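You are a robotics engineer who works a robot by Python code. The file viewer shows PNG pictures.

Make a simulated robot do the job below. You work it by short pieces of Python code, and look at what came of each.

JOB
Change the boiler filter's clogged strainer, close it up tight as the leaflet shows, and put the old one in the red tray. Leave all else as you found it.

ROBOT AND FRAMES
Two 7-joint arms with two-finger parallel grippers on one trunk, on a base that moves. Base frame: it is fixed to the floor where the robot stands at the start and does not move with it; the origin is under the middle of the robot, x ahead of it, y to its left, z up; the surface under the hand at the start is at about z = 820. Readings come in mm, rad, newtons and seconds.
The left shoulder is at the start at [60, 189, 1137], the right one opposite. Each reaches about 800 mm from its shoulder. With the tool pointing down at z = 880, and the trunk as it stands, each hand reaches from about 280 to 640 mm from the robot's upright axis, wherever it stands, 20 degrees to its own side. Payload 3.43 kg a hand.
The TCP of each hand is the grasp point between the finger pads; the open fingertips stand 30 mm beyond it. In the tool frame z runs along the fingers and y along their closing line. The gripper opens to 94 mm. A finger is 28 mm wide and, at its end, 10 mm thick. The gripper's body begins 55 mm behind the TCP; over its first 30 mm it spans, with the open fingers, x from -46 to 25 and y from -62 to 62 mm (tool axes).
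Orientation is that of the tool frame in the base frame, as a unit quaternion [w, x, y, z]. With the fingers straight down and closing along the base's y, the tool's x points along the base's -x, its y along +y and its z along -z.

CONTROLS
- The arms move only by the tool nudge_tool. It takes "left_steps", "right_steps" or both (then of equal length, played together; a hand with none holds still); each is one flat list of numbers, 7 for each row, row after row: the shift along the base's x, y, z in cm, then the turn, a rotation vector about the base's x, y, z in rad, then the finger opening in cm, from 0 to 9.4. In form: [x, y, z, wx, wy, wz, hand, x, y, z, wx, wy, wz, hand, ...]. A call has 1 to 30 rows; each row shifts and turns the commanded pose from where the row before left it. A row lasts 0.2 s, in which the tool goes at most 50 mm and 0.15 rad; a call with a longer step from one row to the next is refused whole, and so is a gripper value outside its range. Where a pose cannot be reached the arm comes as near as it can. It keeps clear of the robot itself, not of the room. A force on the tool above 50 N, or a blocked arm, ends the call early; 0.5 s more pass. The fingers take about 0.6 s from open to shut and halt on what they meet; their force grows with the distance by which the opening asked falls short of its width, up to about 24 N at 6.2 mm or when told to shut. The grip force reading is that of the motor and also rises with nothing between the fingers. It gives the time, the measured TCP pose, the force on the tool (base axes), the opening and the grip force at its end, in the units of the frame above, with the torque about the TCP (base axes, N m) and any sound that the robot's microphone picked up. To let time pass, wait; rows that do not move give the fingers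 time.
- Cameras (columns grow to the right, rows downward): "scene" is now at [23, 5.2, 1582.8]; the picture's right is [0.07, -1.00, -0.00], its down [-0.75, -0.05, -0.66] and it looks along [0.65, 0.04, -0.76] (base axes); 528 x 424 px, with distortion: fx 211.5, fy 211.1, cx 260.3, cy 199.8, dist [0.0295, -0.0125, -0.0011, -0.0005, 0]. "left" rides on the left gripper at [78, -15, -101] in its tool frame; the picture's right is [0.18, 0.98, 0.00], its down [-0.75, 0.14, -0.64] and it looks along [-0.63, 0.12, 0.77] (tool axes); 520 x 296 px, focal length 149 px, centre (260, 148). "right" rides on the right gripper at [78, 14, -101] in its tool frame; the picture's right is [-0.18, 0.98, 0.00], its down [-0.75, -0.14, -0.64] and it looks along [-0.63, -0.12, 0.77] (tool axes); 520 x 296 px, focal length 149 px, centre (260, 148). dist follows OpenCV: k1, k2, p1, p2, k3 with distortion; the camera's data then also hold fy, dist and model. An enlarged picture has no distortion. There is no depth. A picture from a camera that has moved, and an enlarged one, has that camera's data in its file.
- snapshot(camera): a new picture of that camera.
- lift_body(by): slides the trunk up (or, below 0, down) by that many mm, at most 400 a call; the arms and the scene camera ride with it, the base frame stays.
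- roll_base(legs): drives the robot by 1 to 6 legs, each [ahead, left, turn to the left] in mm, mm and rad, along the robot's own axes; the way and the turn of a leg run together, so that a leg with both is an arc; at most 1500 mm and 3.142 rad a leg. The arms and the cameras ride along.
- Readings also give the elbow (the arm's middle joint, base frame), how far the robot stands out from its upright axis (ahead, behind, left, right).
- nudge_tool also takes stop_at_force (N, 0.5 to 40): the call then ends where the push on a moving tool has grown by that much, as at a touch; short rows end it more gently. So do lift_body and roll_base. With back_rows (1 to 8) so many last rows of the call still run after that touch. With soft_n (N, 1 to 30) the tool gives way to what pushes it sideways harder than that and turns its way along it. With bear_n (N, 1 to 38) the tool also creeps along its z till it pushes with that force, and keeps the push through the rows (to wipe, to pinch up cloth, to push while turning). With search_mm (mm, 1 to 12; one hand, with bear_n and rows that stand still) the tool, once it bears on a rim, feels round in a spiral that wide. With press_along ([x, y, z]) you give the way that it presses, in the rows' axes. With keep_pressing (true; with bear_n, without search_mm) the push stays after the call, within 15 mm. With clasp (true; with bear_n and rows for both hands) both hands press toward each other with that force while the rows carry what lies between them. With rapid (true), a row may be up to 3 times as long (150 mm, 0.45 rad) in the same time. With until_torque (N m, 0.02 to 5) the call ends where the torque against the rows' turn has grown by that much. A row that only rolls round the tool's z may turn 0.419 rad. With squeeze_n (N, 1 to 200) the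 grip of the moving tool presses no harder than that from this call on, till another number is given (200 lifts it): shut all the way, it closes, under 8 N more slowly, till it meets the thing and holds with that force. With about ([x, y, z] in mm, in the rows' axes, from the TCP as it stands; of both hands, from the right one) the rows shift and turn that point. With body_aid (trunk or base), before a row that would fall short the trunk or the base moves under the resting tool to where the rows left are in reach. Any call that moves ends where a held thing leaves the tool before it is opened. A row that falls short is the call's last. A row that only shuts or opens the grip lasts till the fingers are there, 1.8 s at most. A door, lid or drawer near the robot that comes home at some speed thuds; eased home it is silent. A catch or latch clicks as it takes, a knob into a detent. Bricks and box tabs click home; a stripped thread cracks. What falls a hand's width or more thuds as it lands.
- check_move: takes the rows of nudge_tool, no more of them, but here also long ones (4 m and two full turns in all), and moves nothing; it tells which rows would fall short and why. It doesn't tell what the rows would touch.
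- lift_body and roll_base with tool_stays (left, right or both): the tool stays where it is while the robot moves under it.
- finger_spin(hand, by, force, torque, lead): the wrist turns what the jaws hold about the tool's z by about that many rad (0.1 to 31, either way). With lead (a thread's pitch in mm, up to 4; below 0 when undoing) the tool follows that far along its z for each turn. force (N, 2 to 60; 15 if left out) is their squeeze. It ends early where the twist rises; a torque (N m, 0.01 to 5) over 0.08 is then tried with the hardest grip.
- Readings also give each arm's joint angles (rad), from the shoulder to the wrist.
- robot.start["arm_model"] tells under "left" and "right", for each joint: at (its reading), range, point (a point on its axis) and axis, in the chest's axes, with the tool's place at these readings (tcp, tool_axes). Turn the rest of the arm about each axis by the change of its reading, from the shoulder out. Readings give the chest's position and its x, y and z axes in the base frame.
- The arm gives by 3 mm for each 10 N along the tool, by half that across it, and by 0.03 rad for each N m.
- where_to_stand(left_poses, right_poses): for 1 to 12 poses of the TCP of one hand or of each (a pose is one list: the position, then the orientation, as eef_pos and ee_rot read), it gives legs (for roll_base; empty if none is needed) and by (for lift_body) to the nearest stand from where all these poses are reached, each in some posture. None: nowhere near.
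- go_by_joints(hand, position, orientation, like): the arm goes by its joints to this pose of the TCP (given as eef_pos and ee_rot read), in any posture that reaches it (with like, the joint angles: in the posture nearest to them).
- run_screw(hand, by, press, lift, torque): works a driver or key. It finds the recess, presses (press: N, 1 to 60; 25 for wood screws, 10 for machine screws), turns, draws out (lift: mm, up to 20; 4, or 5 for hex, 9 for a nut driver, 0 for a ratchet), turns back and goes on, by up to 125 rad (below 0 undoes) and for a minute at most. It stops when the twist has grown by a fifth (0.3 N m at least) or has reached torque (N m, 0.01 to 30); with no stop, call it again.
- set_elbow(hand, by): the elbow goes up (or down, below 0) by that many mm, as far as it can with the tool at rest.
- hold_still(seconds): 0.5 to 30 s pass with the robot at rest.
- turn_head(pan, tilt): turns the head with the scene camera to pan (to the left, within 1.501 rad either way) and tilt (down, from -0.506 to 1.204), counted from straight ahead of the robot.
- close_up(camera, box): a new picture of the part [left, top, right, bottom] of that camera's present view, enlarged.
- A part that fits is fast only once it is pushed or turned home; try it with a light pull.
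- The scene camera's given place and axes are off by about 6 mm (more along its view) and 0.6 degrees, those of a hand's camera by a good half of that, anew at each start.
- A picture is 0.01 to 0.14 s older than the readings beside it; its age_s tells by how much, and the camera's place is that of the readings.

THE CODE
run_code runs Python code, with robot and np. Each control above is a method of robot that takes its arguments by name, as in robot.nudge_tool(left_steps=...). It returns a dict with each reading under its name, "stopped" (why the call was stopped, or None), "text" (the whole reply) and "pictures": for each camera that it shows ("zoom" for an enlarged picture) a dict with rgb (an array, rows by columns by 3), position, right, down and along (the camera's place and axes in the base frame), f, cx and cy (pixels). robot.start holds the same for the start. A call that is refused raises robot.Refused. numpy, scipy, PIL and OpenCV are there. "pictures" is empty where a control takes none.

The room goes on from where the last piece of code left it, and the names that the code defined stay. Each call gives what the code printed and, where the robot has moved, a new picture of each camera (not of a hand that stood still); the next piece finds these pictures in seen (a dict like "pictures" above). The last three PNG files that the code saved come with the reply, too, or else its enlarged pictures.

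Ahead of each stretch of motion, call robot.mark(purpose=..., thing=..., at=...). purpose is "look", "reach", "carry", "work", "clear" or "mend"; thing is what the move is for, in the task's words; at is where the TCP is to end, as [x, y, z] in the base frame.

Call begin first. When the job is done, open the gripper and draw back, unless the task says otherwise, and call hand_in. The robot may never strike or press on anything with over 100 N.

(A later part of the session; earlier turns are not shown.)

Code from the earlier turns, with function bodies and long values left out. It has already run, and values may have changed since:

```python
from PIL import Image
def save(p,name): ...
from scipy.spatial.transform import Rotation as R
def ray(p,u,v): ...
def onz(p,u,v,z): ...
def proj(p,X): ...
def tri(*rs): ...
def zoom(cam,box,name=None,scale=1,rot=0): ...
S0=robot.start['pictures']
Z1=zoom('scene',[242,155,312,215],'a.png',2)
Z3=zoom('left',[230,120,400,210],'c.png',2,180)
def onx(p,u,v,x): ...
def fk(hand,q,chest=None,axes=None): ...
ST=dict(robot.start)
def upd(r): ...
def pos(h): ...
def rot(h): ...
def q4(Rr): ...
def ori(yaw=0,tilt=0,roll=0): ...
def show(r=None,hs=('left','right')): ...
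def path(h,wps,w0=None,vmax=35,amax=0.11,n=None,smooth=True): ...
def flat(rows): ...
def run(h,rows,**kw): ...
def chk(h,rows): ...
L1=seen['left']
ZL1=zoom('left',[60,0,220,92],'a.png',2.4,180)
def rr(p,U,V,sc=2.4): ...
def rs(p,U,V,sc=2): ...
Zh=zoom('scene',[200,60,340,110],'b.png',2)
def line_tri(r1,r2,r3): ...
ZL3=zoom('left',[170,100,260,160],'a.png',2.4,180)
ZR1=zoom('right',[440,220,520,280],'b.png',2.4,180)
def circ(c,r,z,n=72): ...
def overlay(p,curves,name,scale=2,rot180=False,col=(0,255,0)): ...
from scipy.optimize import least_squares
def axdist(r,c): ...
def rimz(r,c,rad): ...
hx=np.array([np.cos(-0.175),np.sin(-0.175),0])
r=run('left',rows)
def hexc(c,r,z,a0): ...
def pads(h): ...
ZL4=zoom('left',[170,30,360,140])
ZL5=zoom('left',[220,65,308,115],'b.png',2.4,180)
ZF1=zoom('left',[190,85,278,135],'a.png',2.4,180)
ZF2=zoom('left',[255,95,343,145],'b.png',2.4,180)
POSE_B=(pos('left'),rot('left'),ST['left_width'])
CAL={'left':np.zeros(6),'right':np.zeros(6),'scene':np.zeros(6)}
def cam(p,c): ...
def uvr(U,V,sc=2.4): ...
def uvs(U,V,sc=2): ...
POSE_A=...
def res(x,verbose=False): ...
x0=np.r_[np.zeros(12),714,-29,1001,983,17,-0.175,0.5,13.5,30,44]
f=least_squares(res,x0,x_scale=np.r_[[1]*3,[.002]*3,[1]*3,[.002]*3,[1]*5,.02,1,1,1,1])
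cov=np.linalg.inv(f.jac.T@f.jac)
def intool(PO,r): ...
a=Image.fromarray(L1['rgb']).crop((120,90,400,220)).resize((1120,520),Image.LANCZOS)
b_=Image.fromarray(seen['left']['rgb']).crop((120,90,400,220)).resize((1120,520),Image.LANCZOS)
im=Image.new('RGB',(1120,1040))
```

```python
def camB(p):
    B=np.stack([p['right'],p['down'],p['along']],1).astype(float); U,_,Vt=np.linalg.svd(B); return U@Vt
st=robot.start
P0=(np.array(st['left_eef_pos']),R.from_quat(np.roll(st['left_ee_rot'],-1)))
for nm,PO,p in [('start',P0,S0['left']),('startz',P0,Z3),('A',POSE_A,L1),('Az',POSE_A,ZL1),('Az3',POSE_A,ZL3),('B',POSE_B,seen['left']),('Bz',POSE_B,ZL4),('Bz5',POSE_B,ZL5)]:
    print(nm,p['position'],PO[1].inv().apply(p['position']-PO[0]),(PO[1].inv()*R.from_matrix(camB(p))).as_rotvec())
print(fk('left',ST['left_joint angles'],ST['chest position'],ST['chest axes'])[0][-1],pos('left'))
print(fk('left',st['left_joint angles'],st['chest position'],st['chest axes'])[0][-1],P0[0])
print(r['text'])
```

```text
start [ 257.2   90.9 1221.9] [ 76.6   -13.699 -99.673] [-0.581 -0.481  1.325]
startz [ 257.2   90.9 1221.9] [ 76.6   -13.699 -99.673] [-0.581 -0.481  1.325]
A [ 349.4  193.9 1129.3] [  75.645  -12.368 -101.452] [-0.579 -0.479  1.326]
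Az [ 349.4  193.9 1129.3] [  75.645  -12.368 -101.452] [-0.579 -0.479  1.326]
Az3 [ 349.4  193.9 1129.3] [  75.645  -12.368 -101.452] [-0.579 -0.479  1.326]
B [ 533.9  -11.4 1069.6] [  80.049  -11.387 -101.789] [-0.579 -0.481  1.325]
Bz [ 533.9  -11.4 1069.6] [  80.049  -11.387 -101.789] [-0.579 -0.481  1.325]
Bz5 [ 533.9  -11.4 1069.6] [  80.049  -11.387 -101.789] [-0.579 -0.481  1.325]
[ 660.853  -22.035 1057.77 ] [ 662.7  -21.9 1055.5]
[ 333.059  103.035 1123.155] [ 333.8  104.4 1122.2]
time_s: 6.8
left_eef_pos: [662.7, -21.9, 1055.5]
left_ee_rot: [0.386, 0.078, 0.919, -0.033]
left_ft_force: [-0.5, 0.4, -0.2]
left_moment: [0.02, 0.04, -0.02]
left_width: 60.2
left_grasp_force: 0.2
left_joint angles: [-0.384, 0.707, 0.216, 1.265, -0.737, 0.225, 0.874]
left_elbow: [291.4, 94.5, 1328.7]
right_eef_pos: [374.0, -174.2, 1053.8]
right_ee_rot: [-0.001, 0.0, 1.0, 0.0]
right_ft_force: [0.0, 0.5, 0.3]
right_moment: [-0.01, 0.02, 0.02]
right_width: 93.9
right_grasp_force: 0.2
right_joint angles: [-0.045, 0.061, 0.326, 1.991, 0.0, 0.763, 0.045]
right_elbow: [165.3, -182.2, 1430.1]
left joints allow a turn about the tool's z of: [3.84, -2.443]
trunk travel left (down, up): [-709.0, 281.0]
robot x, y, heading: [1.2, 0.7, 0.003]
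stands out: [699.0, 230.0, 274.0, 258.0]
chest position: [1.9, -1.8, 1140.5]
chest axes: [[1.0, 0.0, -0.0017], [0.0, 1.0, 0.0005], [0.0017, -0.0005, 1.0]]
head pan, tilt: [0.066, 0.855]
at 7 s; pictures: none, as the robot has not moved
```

```python
pr=robot.snapshot(camera='right')['pictures']['right']
print(S0['right']['position'],ZR1['position'],pr['position'])
print(S0['scene']['position'],Zh['position'],seen['scene']['position'])
MOUNT={'left':np.array([78,-15,-101.]),'right':np.array([78,14,-101.])}
def fixp(p,PO,h='left'):
    q=dict(p); q['position']=PO[0]+PO[1].apply(MOUNT[h]); return q
keep=dict(ZL1=ZL1,ZL3=ZL3,ZL4=ZL4,ZL5=ZL5,ZF1=ZF1,ZF2=ZF2)
ZL1,ZL3=fixp(ZL1,POSE_A),fixp(ZL3,POSE_A); ZL4,ZL5,ZF1,ZF2=[fixp(p,POSE_B) for p in (ZL4,ZL5,ZF1,ZF2)]
f=least_squares(res,x0,x_scale=np.r_[[1]*3,[.002]*3,[1]*3,[.002]*3,[1]*5,.02,1,1,1,1]); print(f.x); print(f.fun)
cov=np.linalg.inv(f.jac.T@f.jac); print(np.sqrt(np.diag(cov)))
```

```text
[ 297.9 -159.5 1154.8] [ 298.  -159.5 1155.2] [ 297.  -160.5 1154. ]
[  23.     5.2 1582.8] [  23.     5.5 1582.8] [  24.2    4.6 1585.3]
[  -0.391    0.436    0.406   -0.009    0.002   -0.005   -0.547   -0.528    3.513    0.002   -0.002   -0.002  707.095  -26.037 1008.005  989.047   17.955
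   -0.164    0.911   13.359   29.997   42.981]
[-0.13   0.145  0.135 -1.743  0.337 -0.93  -0.137 -0.132  0.502  0.307 -0.297 -0.213  0.587 -0.202 -0.006 -0.085 -0.285 -0.209 -0.207 -0.487  0.027 -0.292
 -0.747  0.187 -0.649  0.231  1.244  0.365 -0.131 -0.639  1.831 -1.12   1.022 -0.307 -0.437  0.268 -0.183  0.064  0.151  0.632 -0.563  0.527  0.245 -0.089
  0.554  0.004 -0.029 -0.005 -1.415  0.402  0.319 -1.146  0.295 -0.029  0.046  0.546 -0.635 -0.172  0.627 -0.072  0.05  -0.324  0.015  0.105  0.237  0.05
  0.083  0.452  0.312 -0.295  0.825 -0.295 -0.626  0.339 -0.376  0.076 -0.579  0.236 -0.069]
[0.472 0.638 1.845 0.003 0.003 0.002 3.329 3.414 4.422 0.004 0.004 0.006 2.772 0.307 0.964 1.112 0.206 0.01  0.436 0.277 0.495 0.333]
at 7 s; pictures: none, as the robot has not moved
```

```python
CAL['left']=f.x[:6].copy(); CAL['scene']=f.x[6:12].copy()
def hz(h,box,name=None,scale=2.4):
    p=zoom(h,box,name,scale,180); return cam(fixp(p,(pos(h),rot(h)),h),CAL[h])
C=np.array([706.5,-26.0])
Rm=ori(-0.168,0.8)
G=np.array([C[0],C[1],1020.])-11*hx
rows=path('left',[(G,Rm,50)],vmax=15)
r=run('left',rows,stop_at_force=6); show(r,['left'])
ZL6=hz('left',[185,65,335,150])
cur=[circ(C,43,922),circ(C,43,960),circ(C,25,967),circ(C,25,986),hexc(C,17.9,1008,-0.168),hexc(C,17.9,989,-0.168)]+pads('left')
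overlay(ZL6,cur,'a.png',2.4,True)
```

```text
stopped: None
left pos [ 696.3  -22.3 1019.8] z-axis [ 0.707 -0.119 -0.697] y-axis [0.168 0.986 0.002] w 50.2 gf 0.1 F [0.4, 0.0, -0.1] M [-0.01, -0.01, 0.03] 
   q [-0.363, 0.908, 0.136, 1.119, -0.646, 0.234, 0.768] elbow [320.4, 85.6, 1288.6]
chest [2.1, -1.8, 1140.5] base [1.2, 0.7, 0.003] t 9.3
at 9 s; pictures: scene, left, a.png
```

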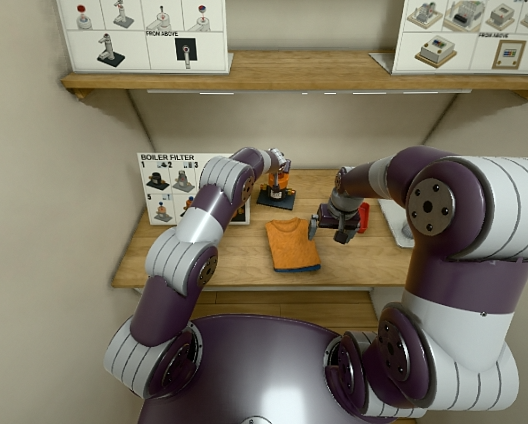

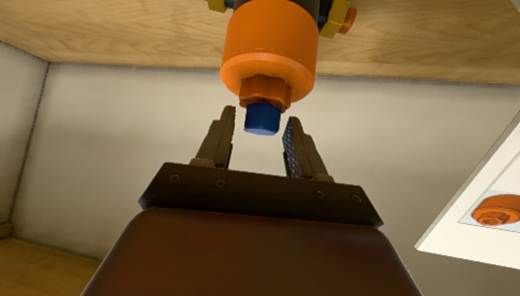

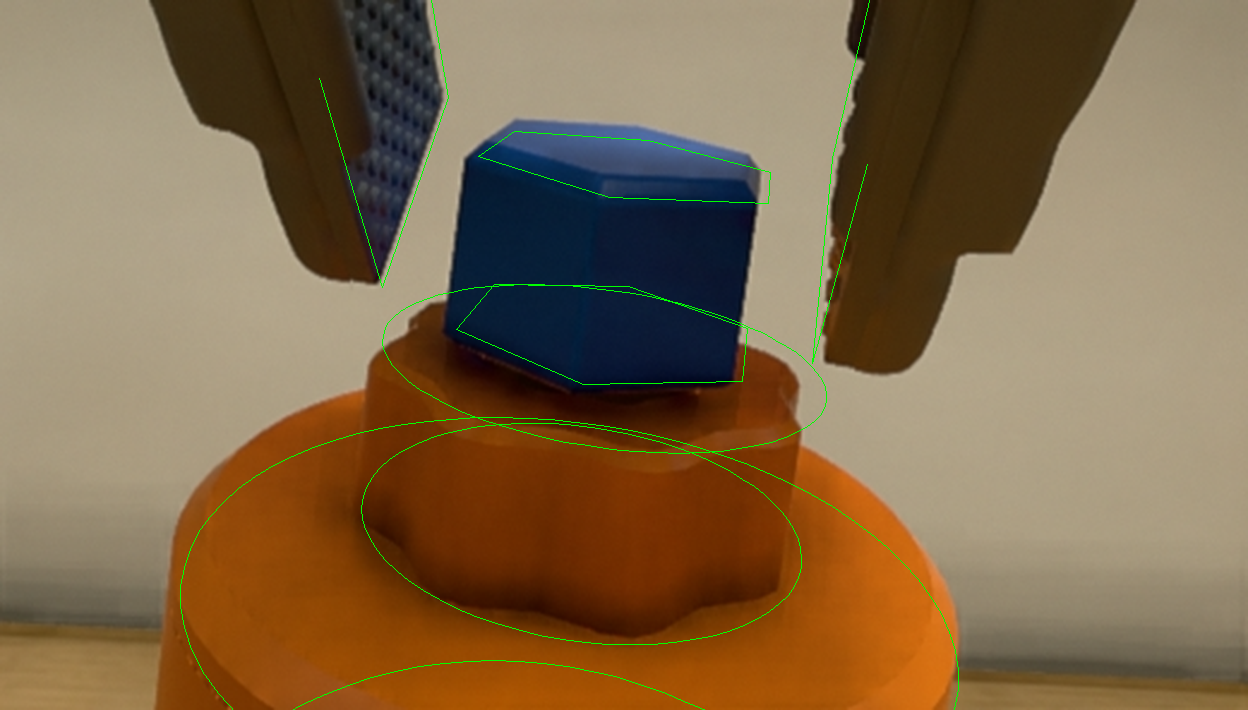

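```python
r=run('left',[[0,0,0,0,0,0,0]]); show(r,['left'])
MAG_G=(pos('left'),rot('left')); MAG_cam=r['pictures']['left']
ZL7=hz('left',[185,65,335,150],'a.png')
robot.mark(purpose='work',thing='magnet rod of the boiler filter',at=(G+[0,0,135]).tolist())
if 25<ST['left_width']<35:
    r=run('left',[[0,0,0.4,0,0,0,0]]*4,stop_at_force=10); show(r,['left']); print(r['text'][-300:])
    ZL8=hz('left',[185,45,335,130],'b.png')
```

```text
stopped: None
left pos [ 696.2  -23.1 1020.6] z-axis [ 0.708 -0.123 -0.695] y-axis [0.172 0.985 0.002] w 30.7 gf 23.9 F [-0.1, -1.2, 0.2] M [-0.03, -0.05, 0.01] 
   q [-0.365, 0.902, 0.145, 1.117, -0.665, 0.23, 0.785] elbow [318.2, 89.1, 1285.9]
chest [2.1, -1.9, 1140.4] base [1.2, 0.7, 0.003] t 10.6
Traceback (most recent call last):
  File "code23", line 3, in <module>
    MAG_G=(pos('left'),rot('left')); MAG_cam=r['pictures']['left']
                                             ~~~~~~~~~~~~~^^^^^^^^
KeyError: 'left'
at 11 s; pictures: scene, left
```

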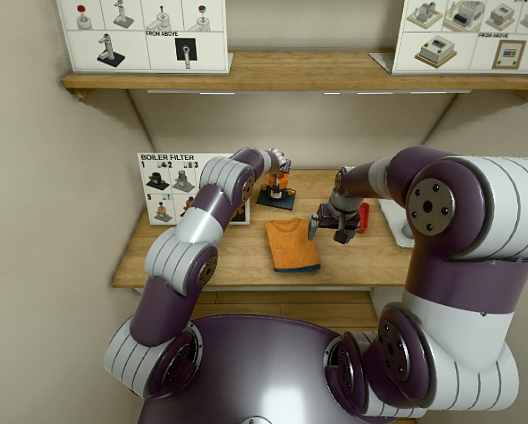

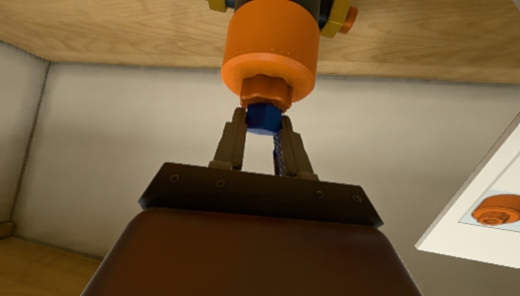

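```python
MAG_G=(pos('left'),rot('left')); MAG_cam=seen['left']
ZL7=hz('left',[185,65,335,150],'a.png')
ZL7b=hz('left',[170,0,360,108])
robot.mark(purpose='work',thing='magnet rod of the boiler filter',at=(G+[0,0,135]).tolist())
r=run('left',[[0,0,0.5,0,0,0,0]]*4,stop_at_force=10); show(r,['left'])
ZL8=hz('left',[185,45,335,130],'b.png')
```

```text
stopped: None
left pos [ 696.8  -22.2 1039. ] z-axis [ 0.707 -0.12  -0.697] y-axis [0.17  0.985 0.003] w 30.7 gf 24.0 F [-0.7, -0.8, -1.6] M [-0.04, 0.03, -0.01] 
   q [-0.365, 0.892, 0.099, 1.136, -0.574, 0.264, 0.693] elbow [317.1, 91.5, 1297.9]
chest [2.4, -1.8, 1140.4] base [1.2, 0.7, 0.003] t 11.8
at 12 s; pictures: scene, left, a.png, b.png
```

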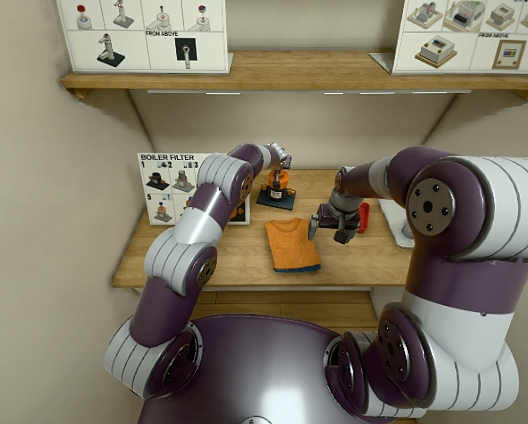

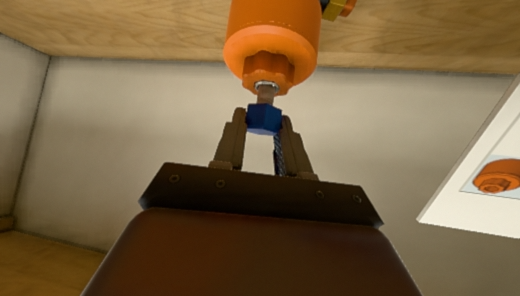

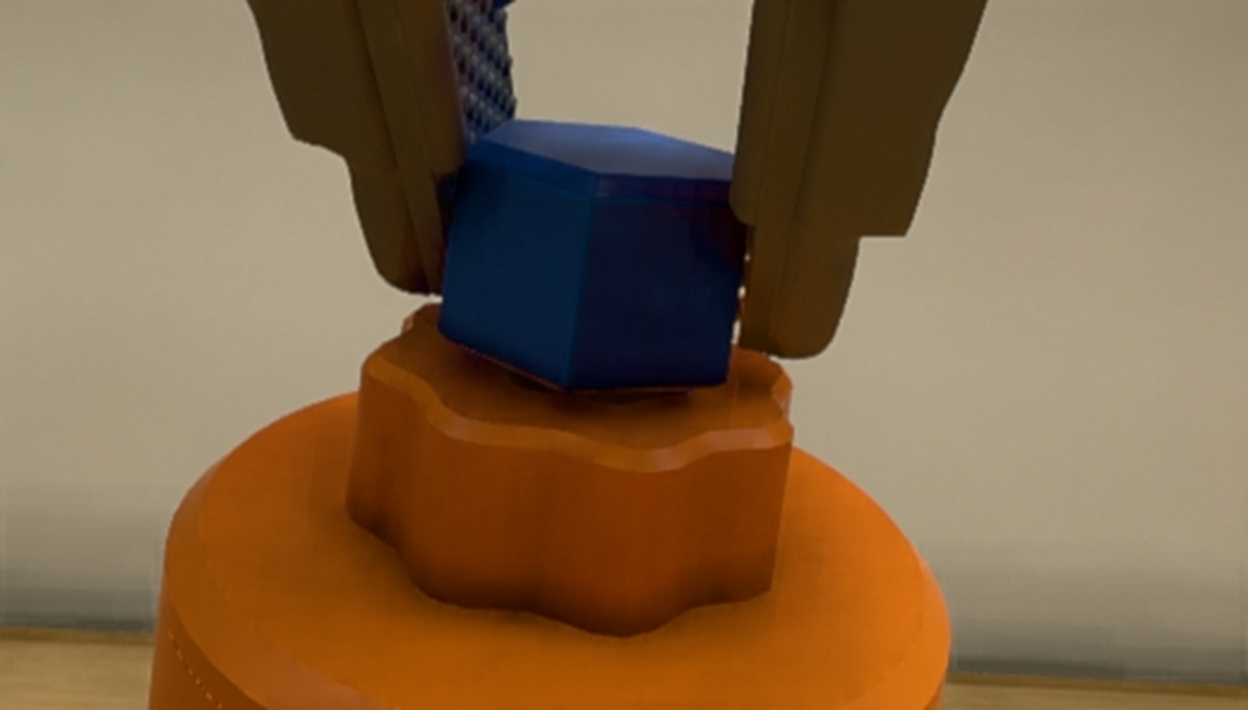

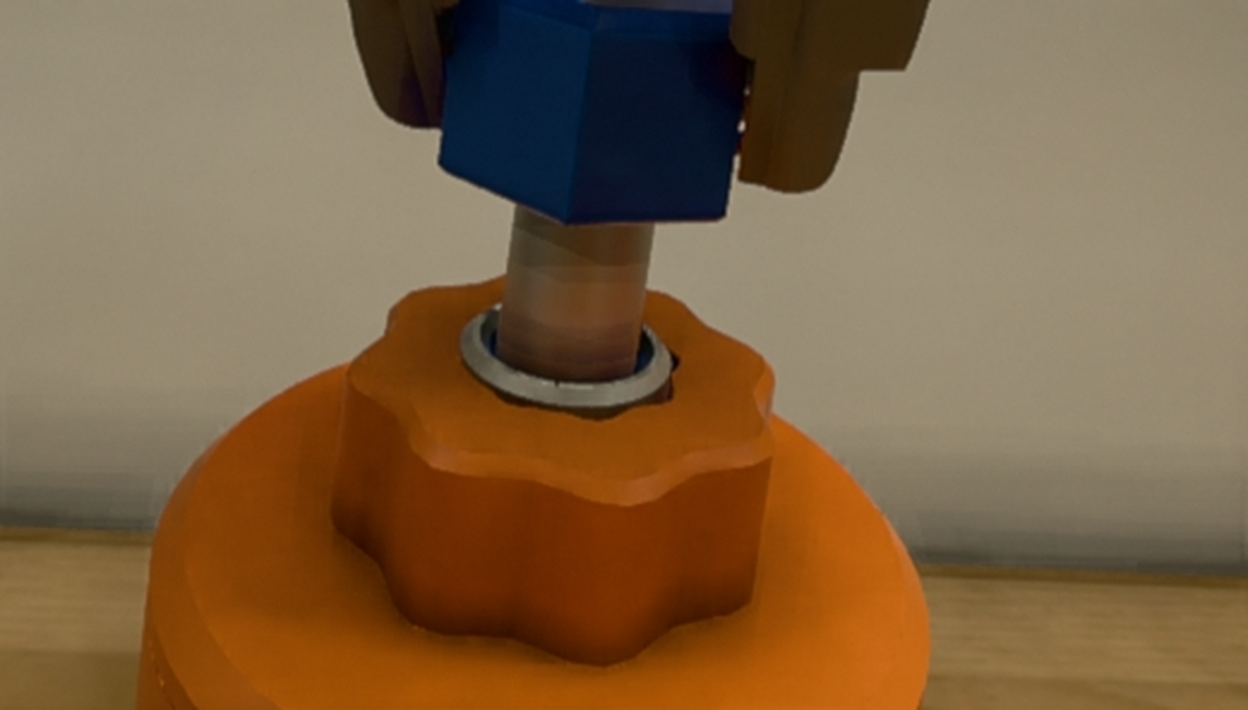

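```python
rows=[[0,0,z,0,0,0,0] for z in (0.6,1.0,1.2,1.3,1.3,1.3,1.3,1.2,1.0,0.8,0.5)]
r=run('left',rows); show(r,['left'])
ZL9=hz('left',[170,0,360,108],'a.png')
print(fk('left',ST['left_joint angles'],ST['chest position'],ST['chest axes'])[0])
```

```text
stopped: None
left pos [ 695.5  -23.3 1155.4] z-axis [ 0.707 -0.12  -0.697] y-axis [0.17  0.985 0.003] w 30.7 gf 24.0 F [1.3, -1.5, -1.1] M [0.01, 0.05, 0.01] 
   q [-0.365, 0.826, -0.051, 1.061, -0.284, 0.531, 0.38] elbow [292.6, 100.2, 1337.7]
chest [2.3, -1.8, 1140.4] base [1.2, 0.7, 0.003] t 14.6
[[  61.201  187.25  1040.776]
 [  61.3    187.2   1140.777]
 [ 170.427  145.485 1248.263]
 [ 297.442   97.027 1337.34 ]
 [ 383.998   63.97  1348.019]
 [ 549.776    0.627 1299.612]
 [ 599.382   -7.698 1250.929]
 [ 694.992  -23.746 1156.98 ]]
at 15 s; pictures: scene, left, a.png
```

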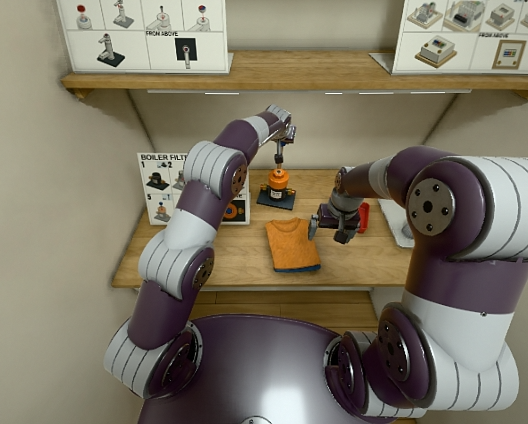

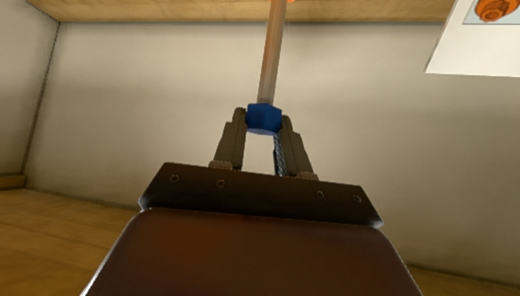

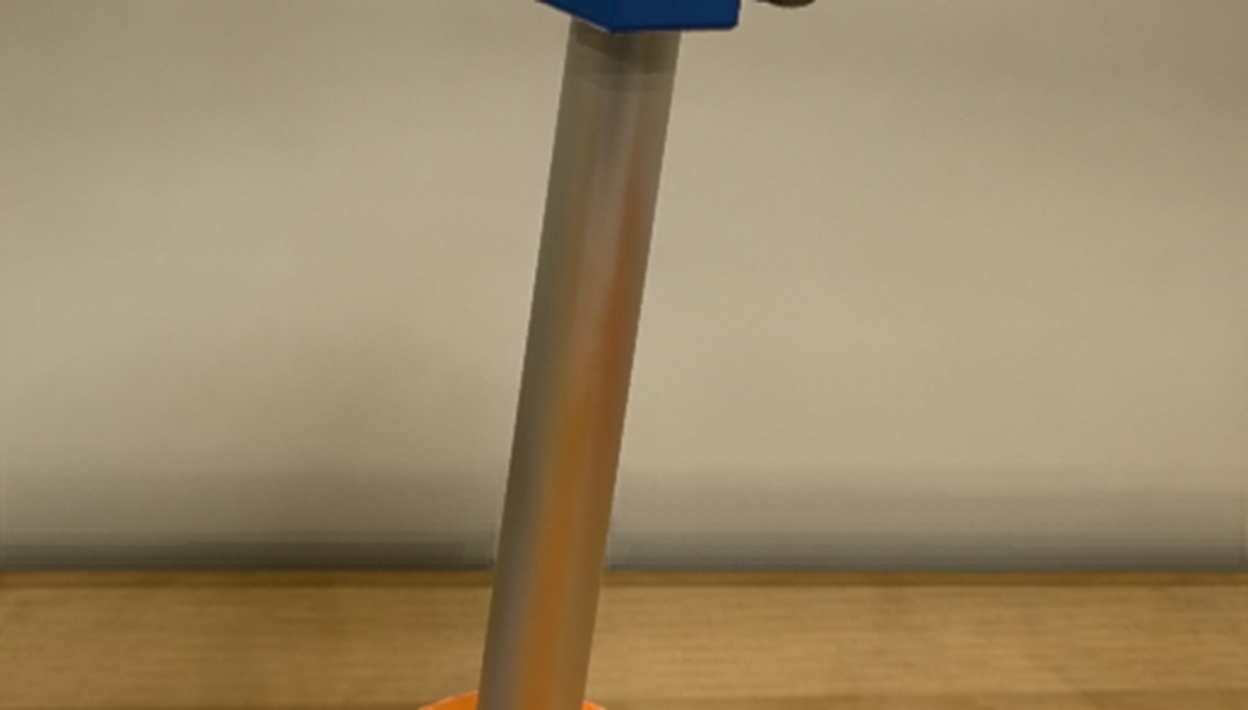

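```python
Zm=zoom('scene',[250,135,310,195],'a.png',2)
pr=robot.snapshot(camera='right')['pictures']['right']; save(pr,'b.png')
print(proj(pr,[706,-26,989]))
```

```text
[344.11  222.847]
at 15 s; pictures: a.png, b.png
```

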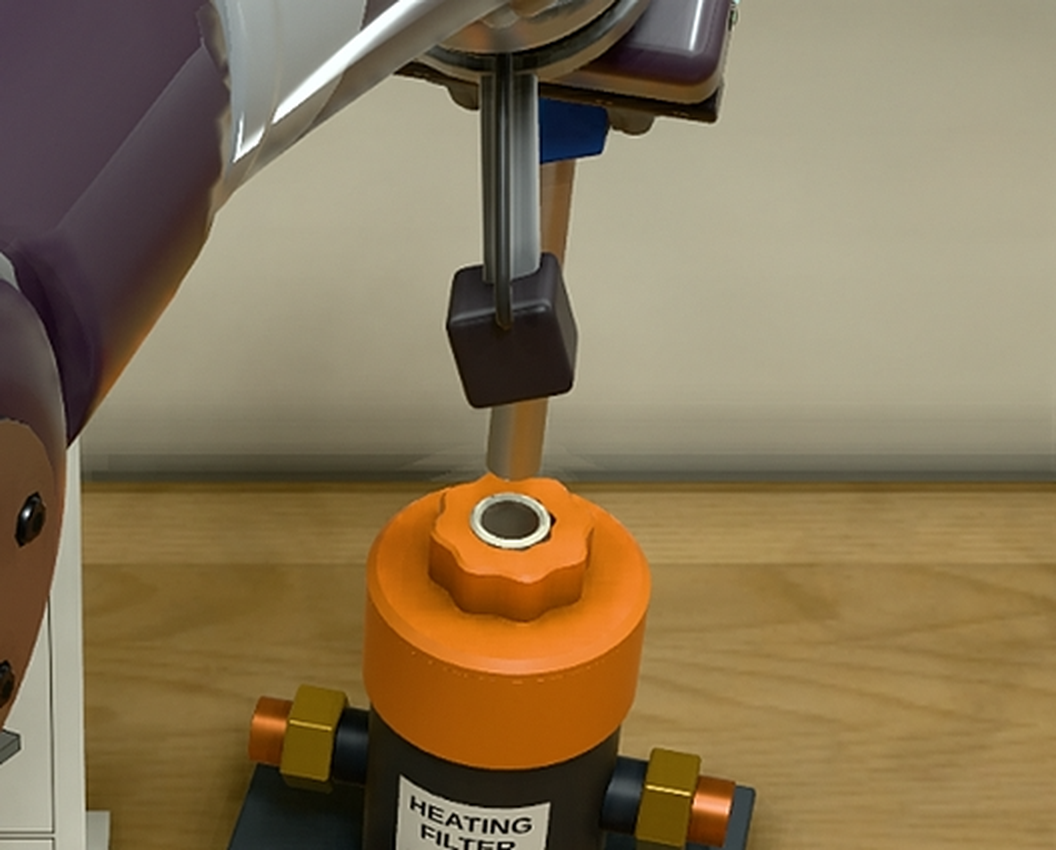

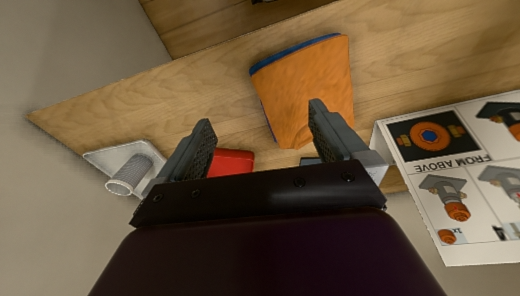

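```python
MAG_OUT=(pos('left'),rot('left')); ZM_OUT=Zm
tg=[472,215,1150]
rows=path('left',[([580,40,1158],ori(-0.12,0.8),0),(tg,ori(0.07,0.8),0)],w0=0,vmax=30)
r=chk('left',rows)
if 'every row' in r['text']:
    robot.mark(purpose='carry',thing='magnet rod of the boiler filter',at=tg)
    r=run('left',rows); show(r)
    ZL10=hz('left',[170,0,360,108],'a.png')
```

```text
every row is in reach
stopped: None
left pos [ 473.   215.6 1150.5] z-axis [ 0.72   0.049 -0.692] y-axis [-0.072  0.997 -0.005] w 30.7 gf 23.8 F [-0.3, 0.1, -2.4] M [0.03, 0.03, 0.03] 
   q [0.065, -0.01, 0.089, 2.257, -0.771, 0.002, 0.778] elbow [106.9, 195.7, 1455.6]
right pos [ 374.9 -172.9 1054.3] z-axis [-0.002  0.    -1.   ] y-axis [0. 1. 0.] w 93.9 gf 0.0 F [-0.8, -0.2, 0.2] M [0.03, -0.03, 0.02] 
   q [-0.045, 0.065, 0.326, 1.99, 0.0, 0.763, 0.045] elbow [159.5, -182.4, 1431.6]
chest [0.9, -1.0, 1139.8] base [1.2, 0.7, 0.003] t 18.4
at 18 s; pictures: scene, left, a.png
```

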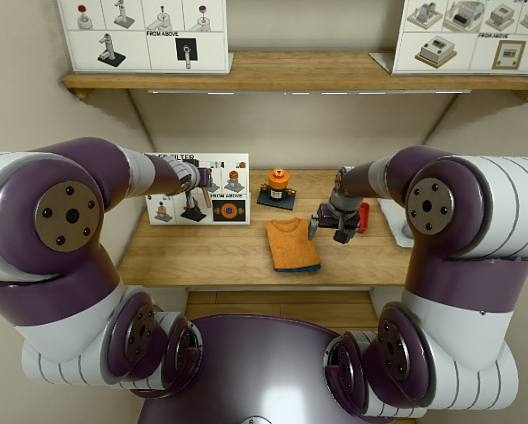

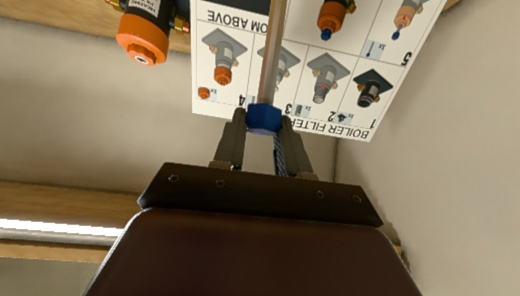

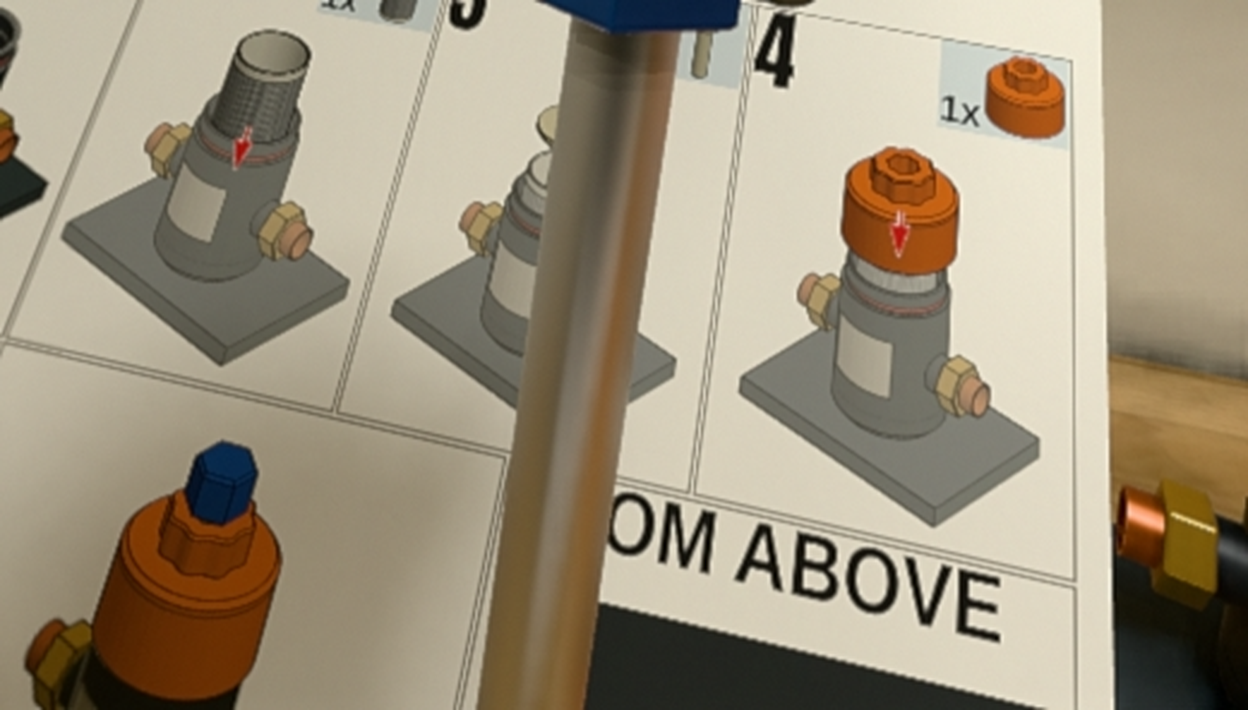

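```python
ZCAP0=zoom('scene',[242,155,312,215],'a.png',2)
ZRS=hz('right',[70,125,190,205],'b.png')
robot.mark(purpose='reach',thing='cap of the boiler filter',at=[706,-26,1000])
r=upd(robot.roll_base(legs=[[170,0,0.3]])); show(r); print(r['text'][-400:])
```

```text
stopped: None
left pos [ 556.6  370.7 1148.4] z-axis [ 0.673  0.255 -0.694] y-axis [-0.359  0.933 -0.005] w 30.7 gf 23.9 F [0.1, -0.2, -2.1] M [-0.02, 0.03, -0.05] 
   q [0.063, -0.01, 0.089, 2.257, -0.771, 0.002, 0.78] elbow [209.3, 238.1, 1453.3]
right pos [ 579.6  -31.  1053.4] z-axis [-0.004  0.001 -1.   ] y-axis [-0.295  0.956  0.003] w 93.9 gf 0.0 F [-0.2, -0.2, 0.0] M [-0.01, 0.01, -0.03] 
   q [-0.045, 0.065, 0.326, 1.988, 0.0, 0.764, 0.045] elbow [376.9, -104.0, 1433.4]
chest [168.3, 25.6, 1140.0] base [168.7, 26.5, 0.303] t 20.3
: 0.0
right_joint angles: [-0.045, 0.065, 0.326, 1.988, 0.0, 0.764, 0.045]
right_elbow: [376.9, -104.0, 1433.4]
trunk travel left (down, up): [-712.0, 278.0]
robot x, y, heading: [168.7, 26.5, 0.303]
stands out: [507.0, 261.0, 263.0, 257.0]
chest position: [168.3, 25.6, 1140.0]
chest axes: [[0.9557, 0.2943, -0.0024], [-0.2943, 0.9557, -0.0002], [0.0022, 0.0009, 1.0]]
head pan, tilt: [0.066, 0.855]
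at 20 s; pictures: scene, right, left, a.png, b.png
```

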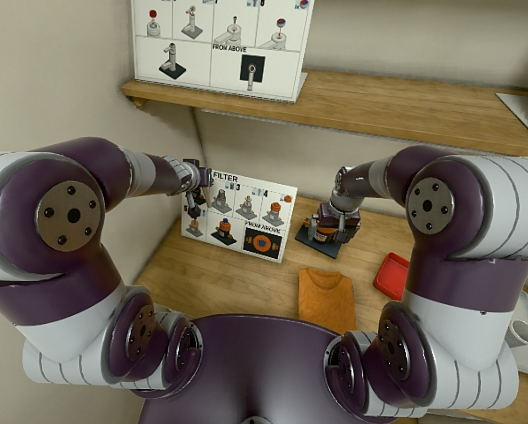

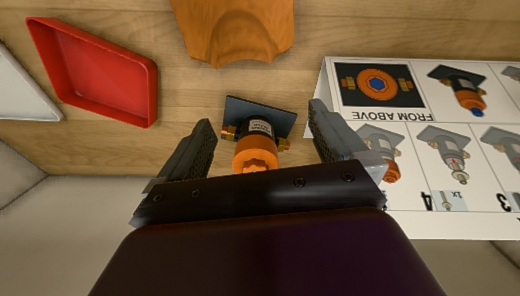

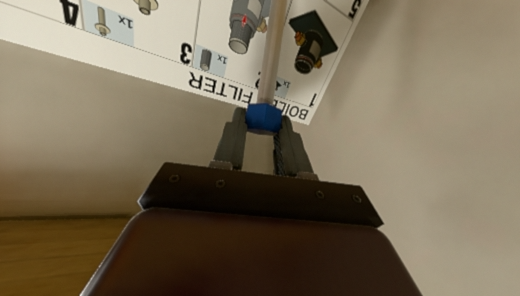

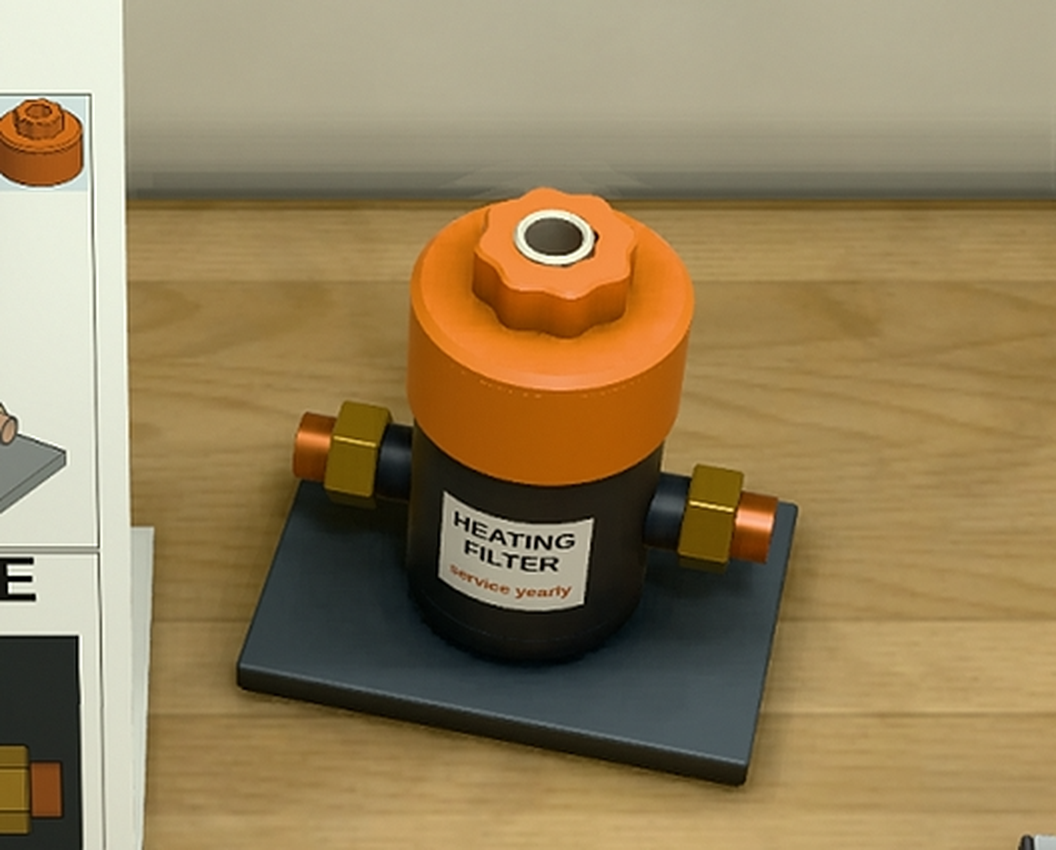

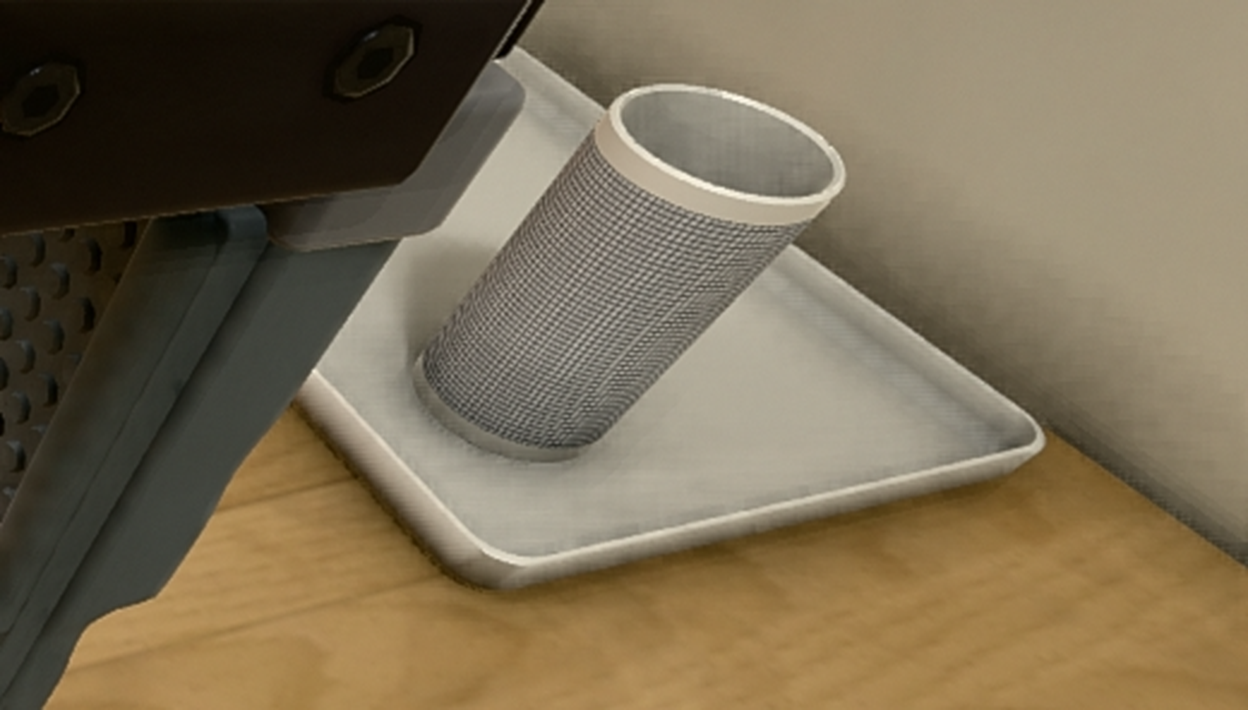

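```python
POSE_C=(pos('right'),rot('right'),ST['right_width'])
ZR2=hz('right',[180,90,335,178],'a.png')
ZR3=hz('right',[0,0,230,131],'b.png')
ZS2=zoom('scene',[290,200,365,260],'c.png',2)
sc=cam(ZCAP0,CAL['scene'])
for uv in [(546,187),(600,196),(636,235),(624,281),(566,301),(508,288),(474,253),(490,207)]:
    X=onz(sc,uv[0]/2,uv[1]/2,985); print(X, np.degrees(np.arctan2(X[1]-C[1],X[0]-C[0])), np.linalg.norm(X[:2]-C))
```

```text
[731.555 -22.185 985.   ] 8.658152888520126 25.343808522359584
[728.499 -38.602 985.   ] -29.80554405180042 25.352602435527057
[711.415 -49.395 985.   ] -78.13576348747665 23.905498309444965
[690.723 -45.728 985.   ] -128.65058908238305 25.261312615542302
[680.86  -28.717 985.   ] -173.95087900716644 25.783941409878327
[685.33  -11.617 985.   ] 145.8066319592415 25.593643358619524
[700.043  -1.174 985.   ] 104.57965574244609 25.651766572947455
[721.154  -5.401 985.   ] 54.57190018316559 25.279378509793936
at 20 s; pictures: a.png, b.png, c.png
```

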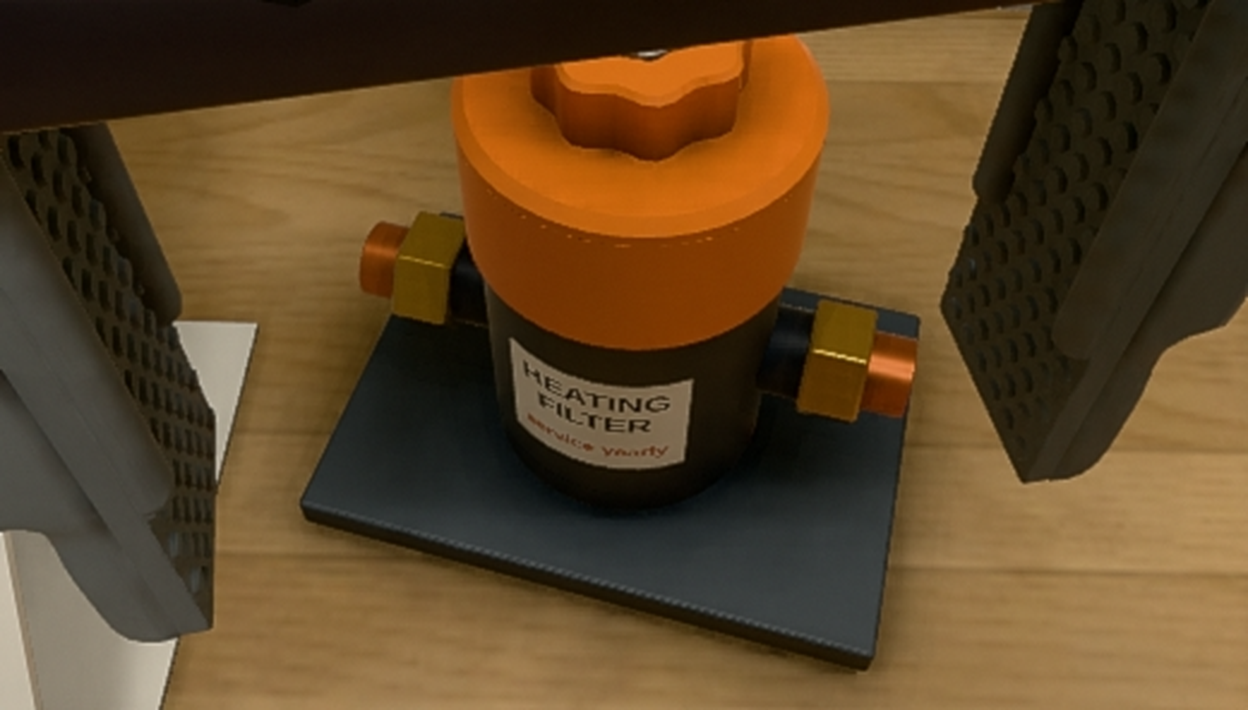

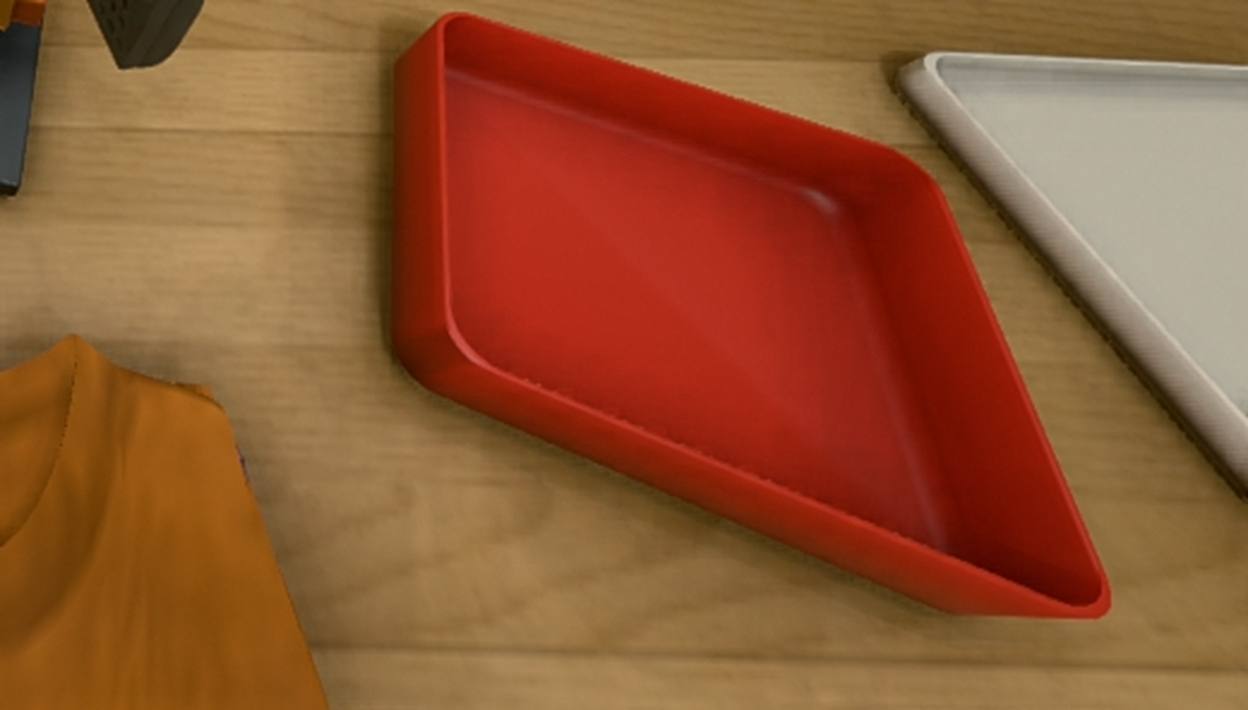

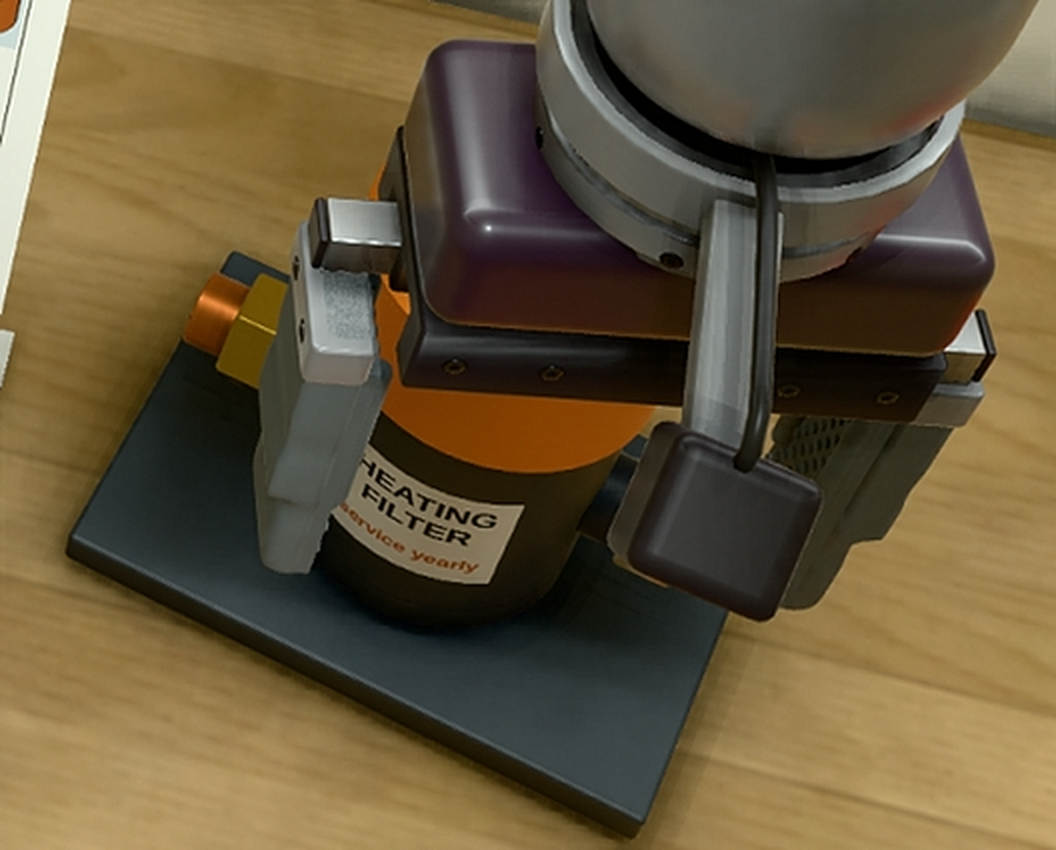

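```python
pts={'pbl':[(Z1,'s',238,684),(ZS2,'s',67,553),(ZR2,'r',303,520)],'pbr':[(Z1,'s',743,780),(ZS2,'s',634,840),(ZR2,'r',866,671)],
 'ptr':[(Z1,'s',797,503),(ZR2,'r',920,318)],
 'TL':[(Z1,'s',443,488),(ZL1,'l',528,458),(ZR2,'r',510,338)],'TR':[(Z1,'s',593,514),(ZL1,'l',756,538),(ZR2,'r',693,380),(ZS2,'s',524,506)],
 'BR':[(Z1,'s',583,600),(ZL1,'l',724,688),(ZR2,'r',685,462),(ZS2,'s',490,584)],'BL':[(Z1,'s',440,573),(ZL1,'l',501,598),(ZR2,'r',518,420)]}
def shift(p,d): q=dict(p); q['position']=p['position']+d; return q
def res2(x):
    out=list(res(x[:22])); cl,cs,cr=x[:6],x[6:12],x[22:28]; dR,dS=x[28:31],x[31:34]; c=x[12:14]; e,hw,tz,rc=x[18:22]
    out+=list(cr[:3]/3.)+list(cr[3:]/0.005)+list(dR/1.2)+list(dS/1.2)
    def getc(p,k):
        if k=='l': return cam(p,cl)
        if k=='r': return shift(cam(p,cr),dR)
        return shift(cam(p,cs),dS) if p is ZS2 else cam(p,cs)
    P={}
    for nm,obs in pts.items():
        cams=[getc(p,k) for p,k,U,V in obs]; uv=[uvs(U,V) if k=='s' else uvr(U,V) for p,k,U,V in obs]
        X=tri(*[ray(q,*u) for q,u in zip(cams,uv)])[0]; P[nm]=X
        for q,u in zip(cams,uv): out+=list((proj(q,X)-u)/1.5)
    out+=[(P['pbl'][2]-P['pbr'][2])/1.0,(P['pbl'][2]-820)/5]
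    for sx,sy,U,V in [(1,1,213,628),(-1,1,213,412),(1,-1,1024,481),(-1,-1,941,304)]:
        X=POSE_C[0]+POSE_C[1].apply([sx*hw,sy*(POSE_C[2]/2+e),tz]); out+=list((proj(cam(ZR2,cr),X)-uvr(U,V))/1.5)
    for U,V in [(453,120),(468,235),(829,115),(800,250)]: out.append((axdist(rr(getc(ZR2,'r'),U,V),c)-rc)/0.7)
    res2.P=P
    return np.array(out)
x1=np.r_[f.x,np.zeros(12)]
f2=least_squares(res2,x1,x_scale=np.r_[[1]*3,[.002]*3,[1]*3,[.002]*3,[1]*5,.02,1,1,1,1,[1]*3,[.002]*3,[1]*6]); print(f2.x); print(np.abs(f2.fun).max(),np.sqrt((f2.fun**2).mean())); res2(f2.x); print(res2.P)
print(np.sqrt(np.diag(np.linalg.inv(f2.jac.T@f2.jac))))
```

```text
[  -0.382    0.548   -0.861   -0.009    0.002   -0.004    1.367   -0.413    4.287    0.001   -0.004   -0.01   705.44   -25.846 1008.332  989.413   17.916
   -0.163    1.164   13.689   29.997   42.827    2.646    2.188    3.083   -0.001   -0.005    0.002   -0.038   -1.071   -0.031    0.236    0.068    0.213]
1.9233147342287868 0.5092246545834269
{'pbl': array([659.989,  67.559, 823.382]), 'pbr': array([632.112, -98.409, 823.031]), 'ptr': array([ 749.879, -118.559,  830.671]), 'TL': array([676.802,   3.399, 903.976]), 'TR': array([668.258, -43.279, 905.029]), 'BR': array([668.448, -43.51 , 864.594]), 'BL': array([676.802,   3.115, 864.373])}
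[0.441 0.531 1.309 0.003 0.003 0.002 2.914 3.193 2.833 0.003 0.003 0.003 1.812 0.261 0.705 0.821 0.183 0.01  0.33  0.196 0.488 0.273 0.61  0.781 1.102 0.004
 0.003 0.003 1.014 0.629 1.071 0.981 0.875 1.109]
at 20 s; pictures: none, as the robot has not moved
```

```python
CAL['left']=f2.x[:6].copy(); CAL['scene']=f2.x[6:12].copy(); CAL['right']=f2.x[22:28].copy()
C=np.array([705.6,-25.6])
q=cam(ZR2,CAL['right'])
print('right: knob top',rimz(rr(q,656,93),C,24),'knob base',rimz(rr(q,650,160),C,25.3),'chamfer top',rimz(rr(q,640,205),C,39),'skirt bottom',rimz(rr(q,640,350),C,42.8))
print('left: knob top',rimz(rr(ZL8,632,480),C,24),'knob base',rimz(rr(ZL8,605,665),C,25.3),'sleeve top',rimz(rr(ZL8,570,390),C,11))
q=cam(ZR3,CAL['right'])
for uv in [(396,60),(392,355),(445,398),(950,613)]: print('red bottom',onz(q,*uvr(*uv),823))
for uv in [(447,12),(450,350),(1108,612),(925,165)]: print('red rim',onz(q,*uvr(*uv),858))
for uv in [(210,388),(75,335),(328,705)]: print('shirt',onz(q,*uvr(*uv),840))
for uv in [(925,55),(1246,420)]: print('white',onz(q,*uvr(*uv),835))
GC=np.array([705.6,-25.2,999.]); RG=ori(np.radians(-12.1))
rows=path('right',[([660,-27,1015],ori(-0.1),78),(GC+[0,0,3],RG,68)],vmax=25)
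chk('right',rows)
```

```text
right: knob top 987.0294497914413 knob base 968.9529748995432 chamfer top 970.0555572107573 skirt bottom 923.740304456258
left: knob top 986.8337422731887 knob base 969.2948981627133 sleeve top 988.2715974866122
red bottom [ 715.025 -273.952  823.   ]
red bottom [ 588.937 -232.59   823.   ]
red bottom [ 576.848 -246.831  823.   ]
red bottom [ 533.635 -381.035  823.   ]
red rim [ 719.311 -278.43   858.   ]
red rim [ 583.595 -231.336  858.   ]
red rim [ 535.51  -388.423  858.   ]
red rim [ 668.21  -432.847  858.   ]
shirt [ 567.61  -158.115  840.   ]
shirt [ 579.086 -114.018  840.   ]
shirt [ 492.581 -176.597  840.   ]
white [ 735.79  -501.254  835.   ]
white [ 596.702 -505.493  835.   ]
every row is in reach
at 20 s; pictures: scene
```

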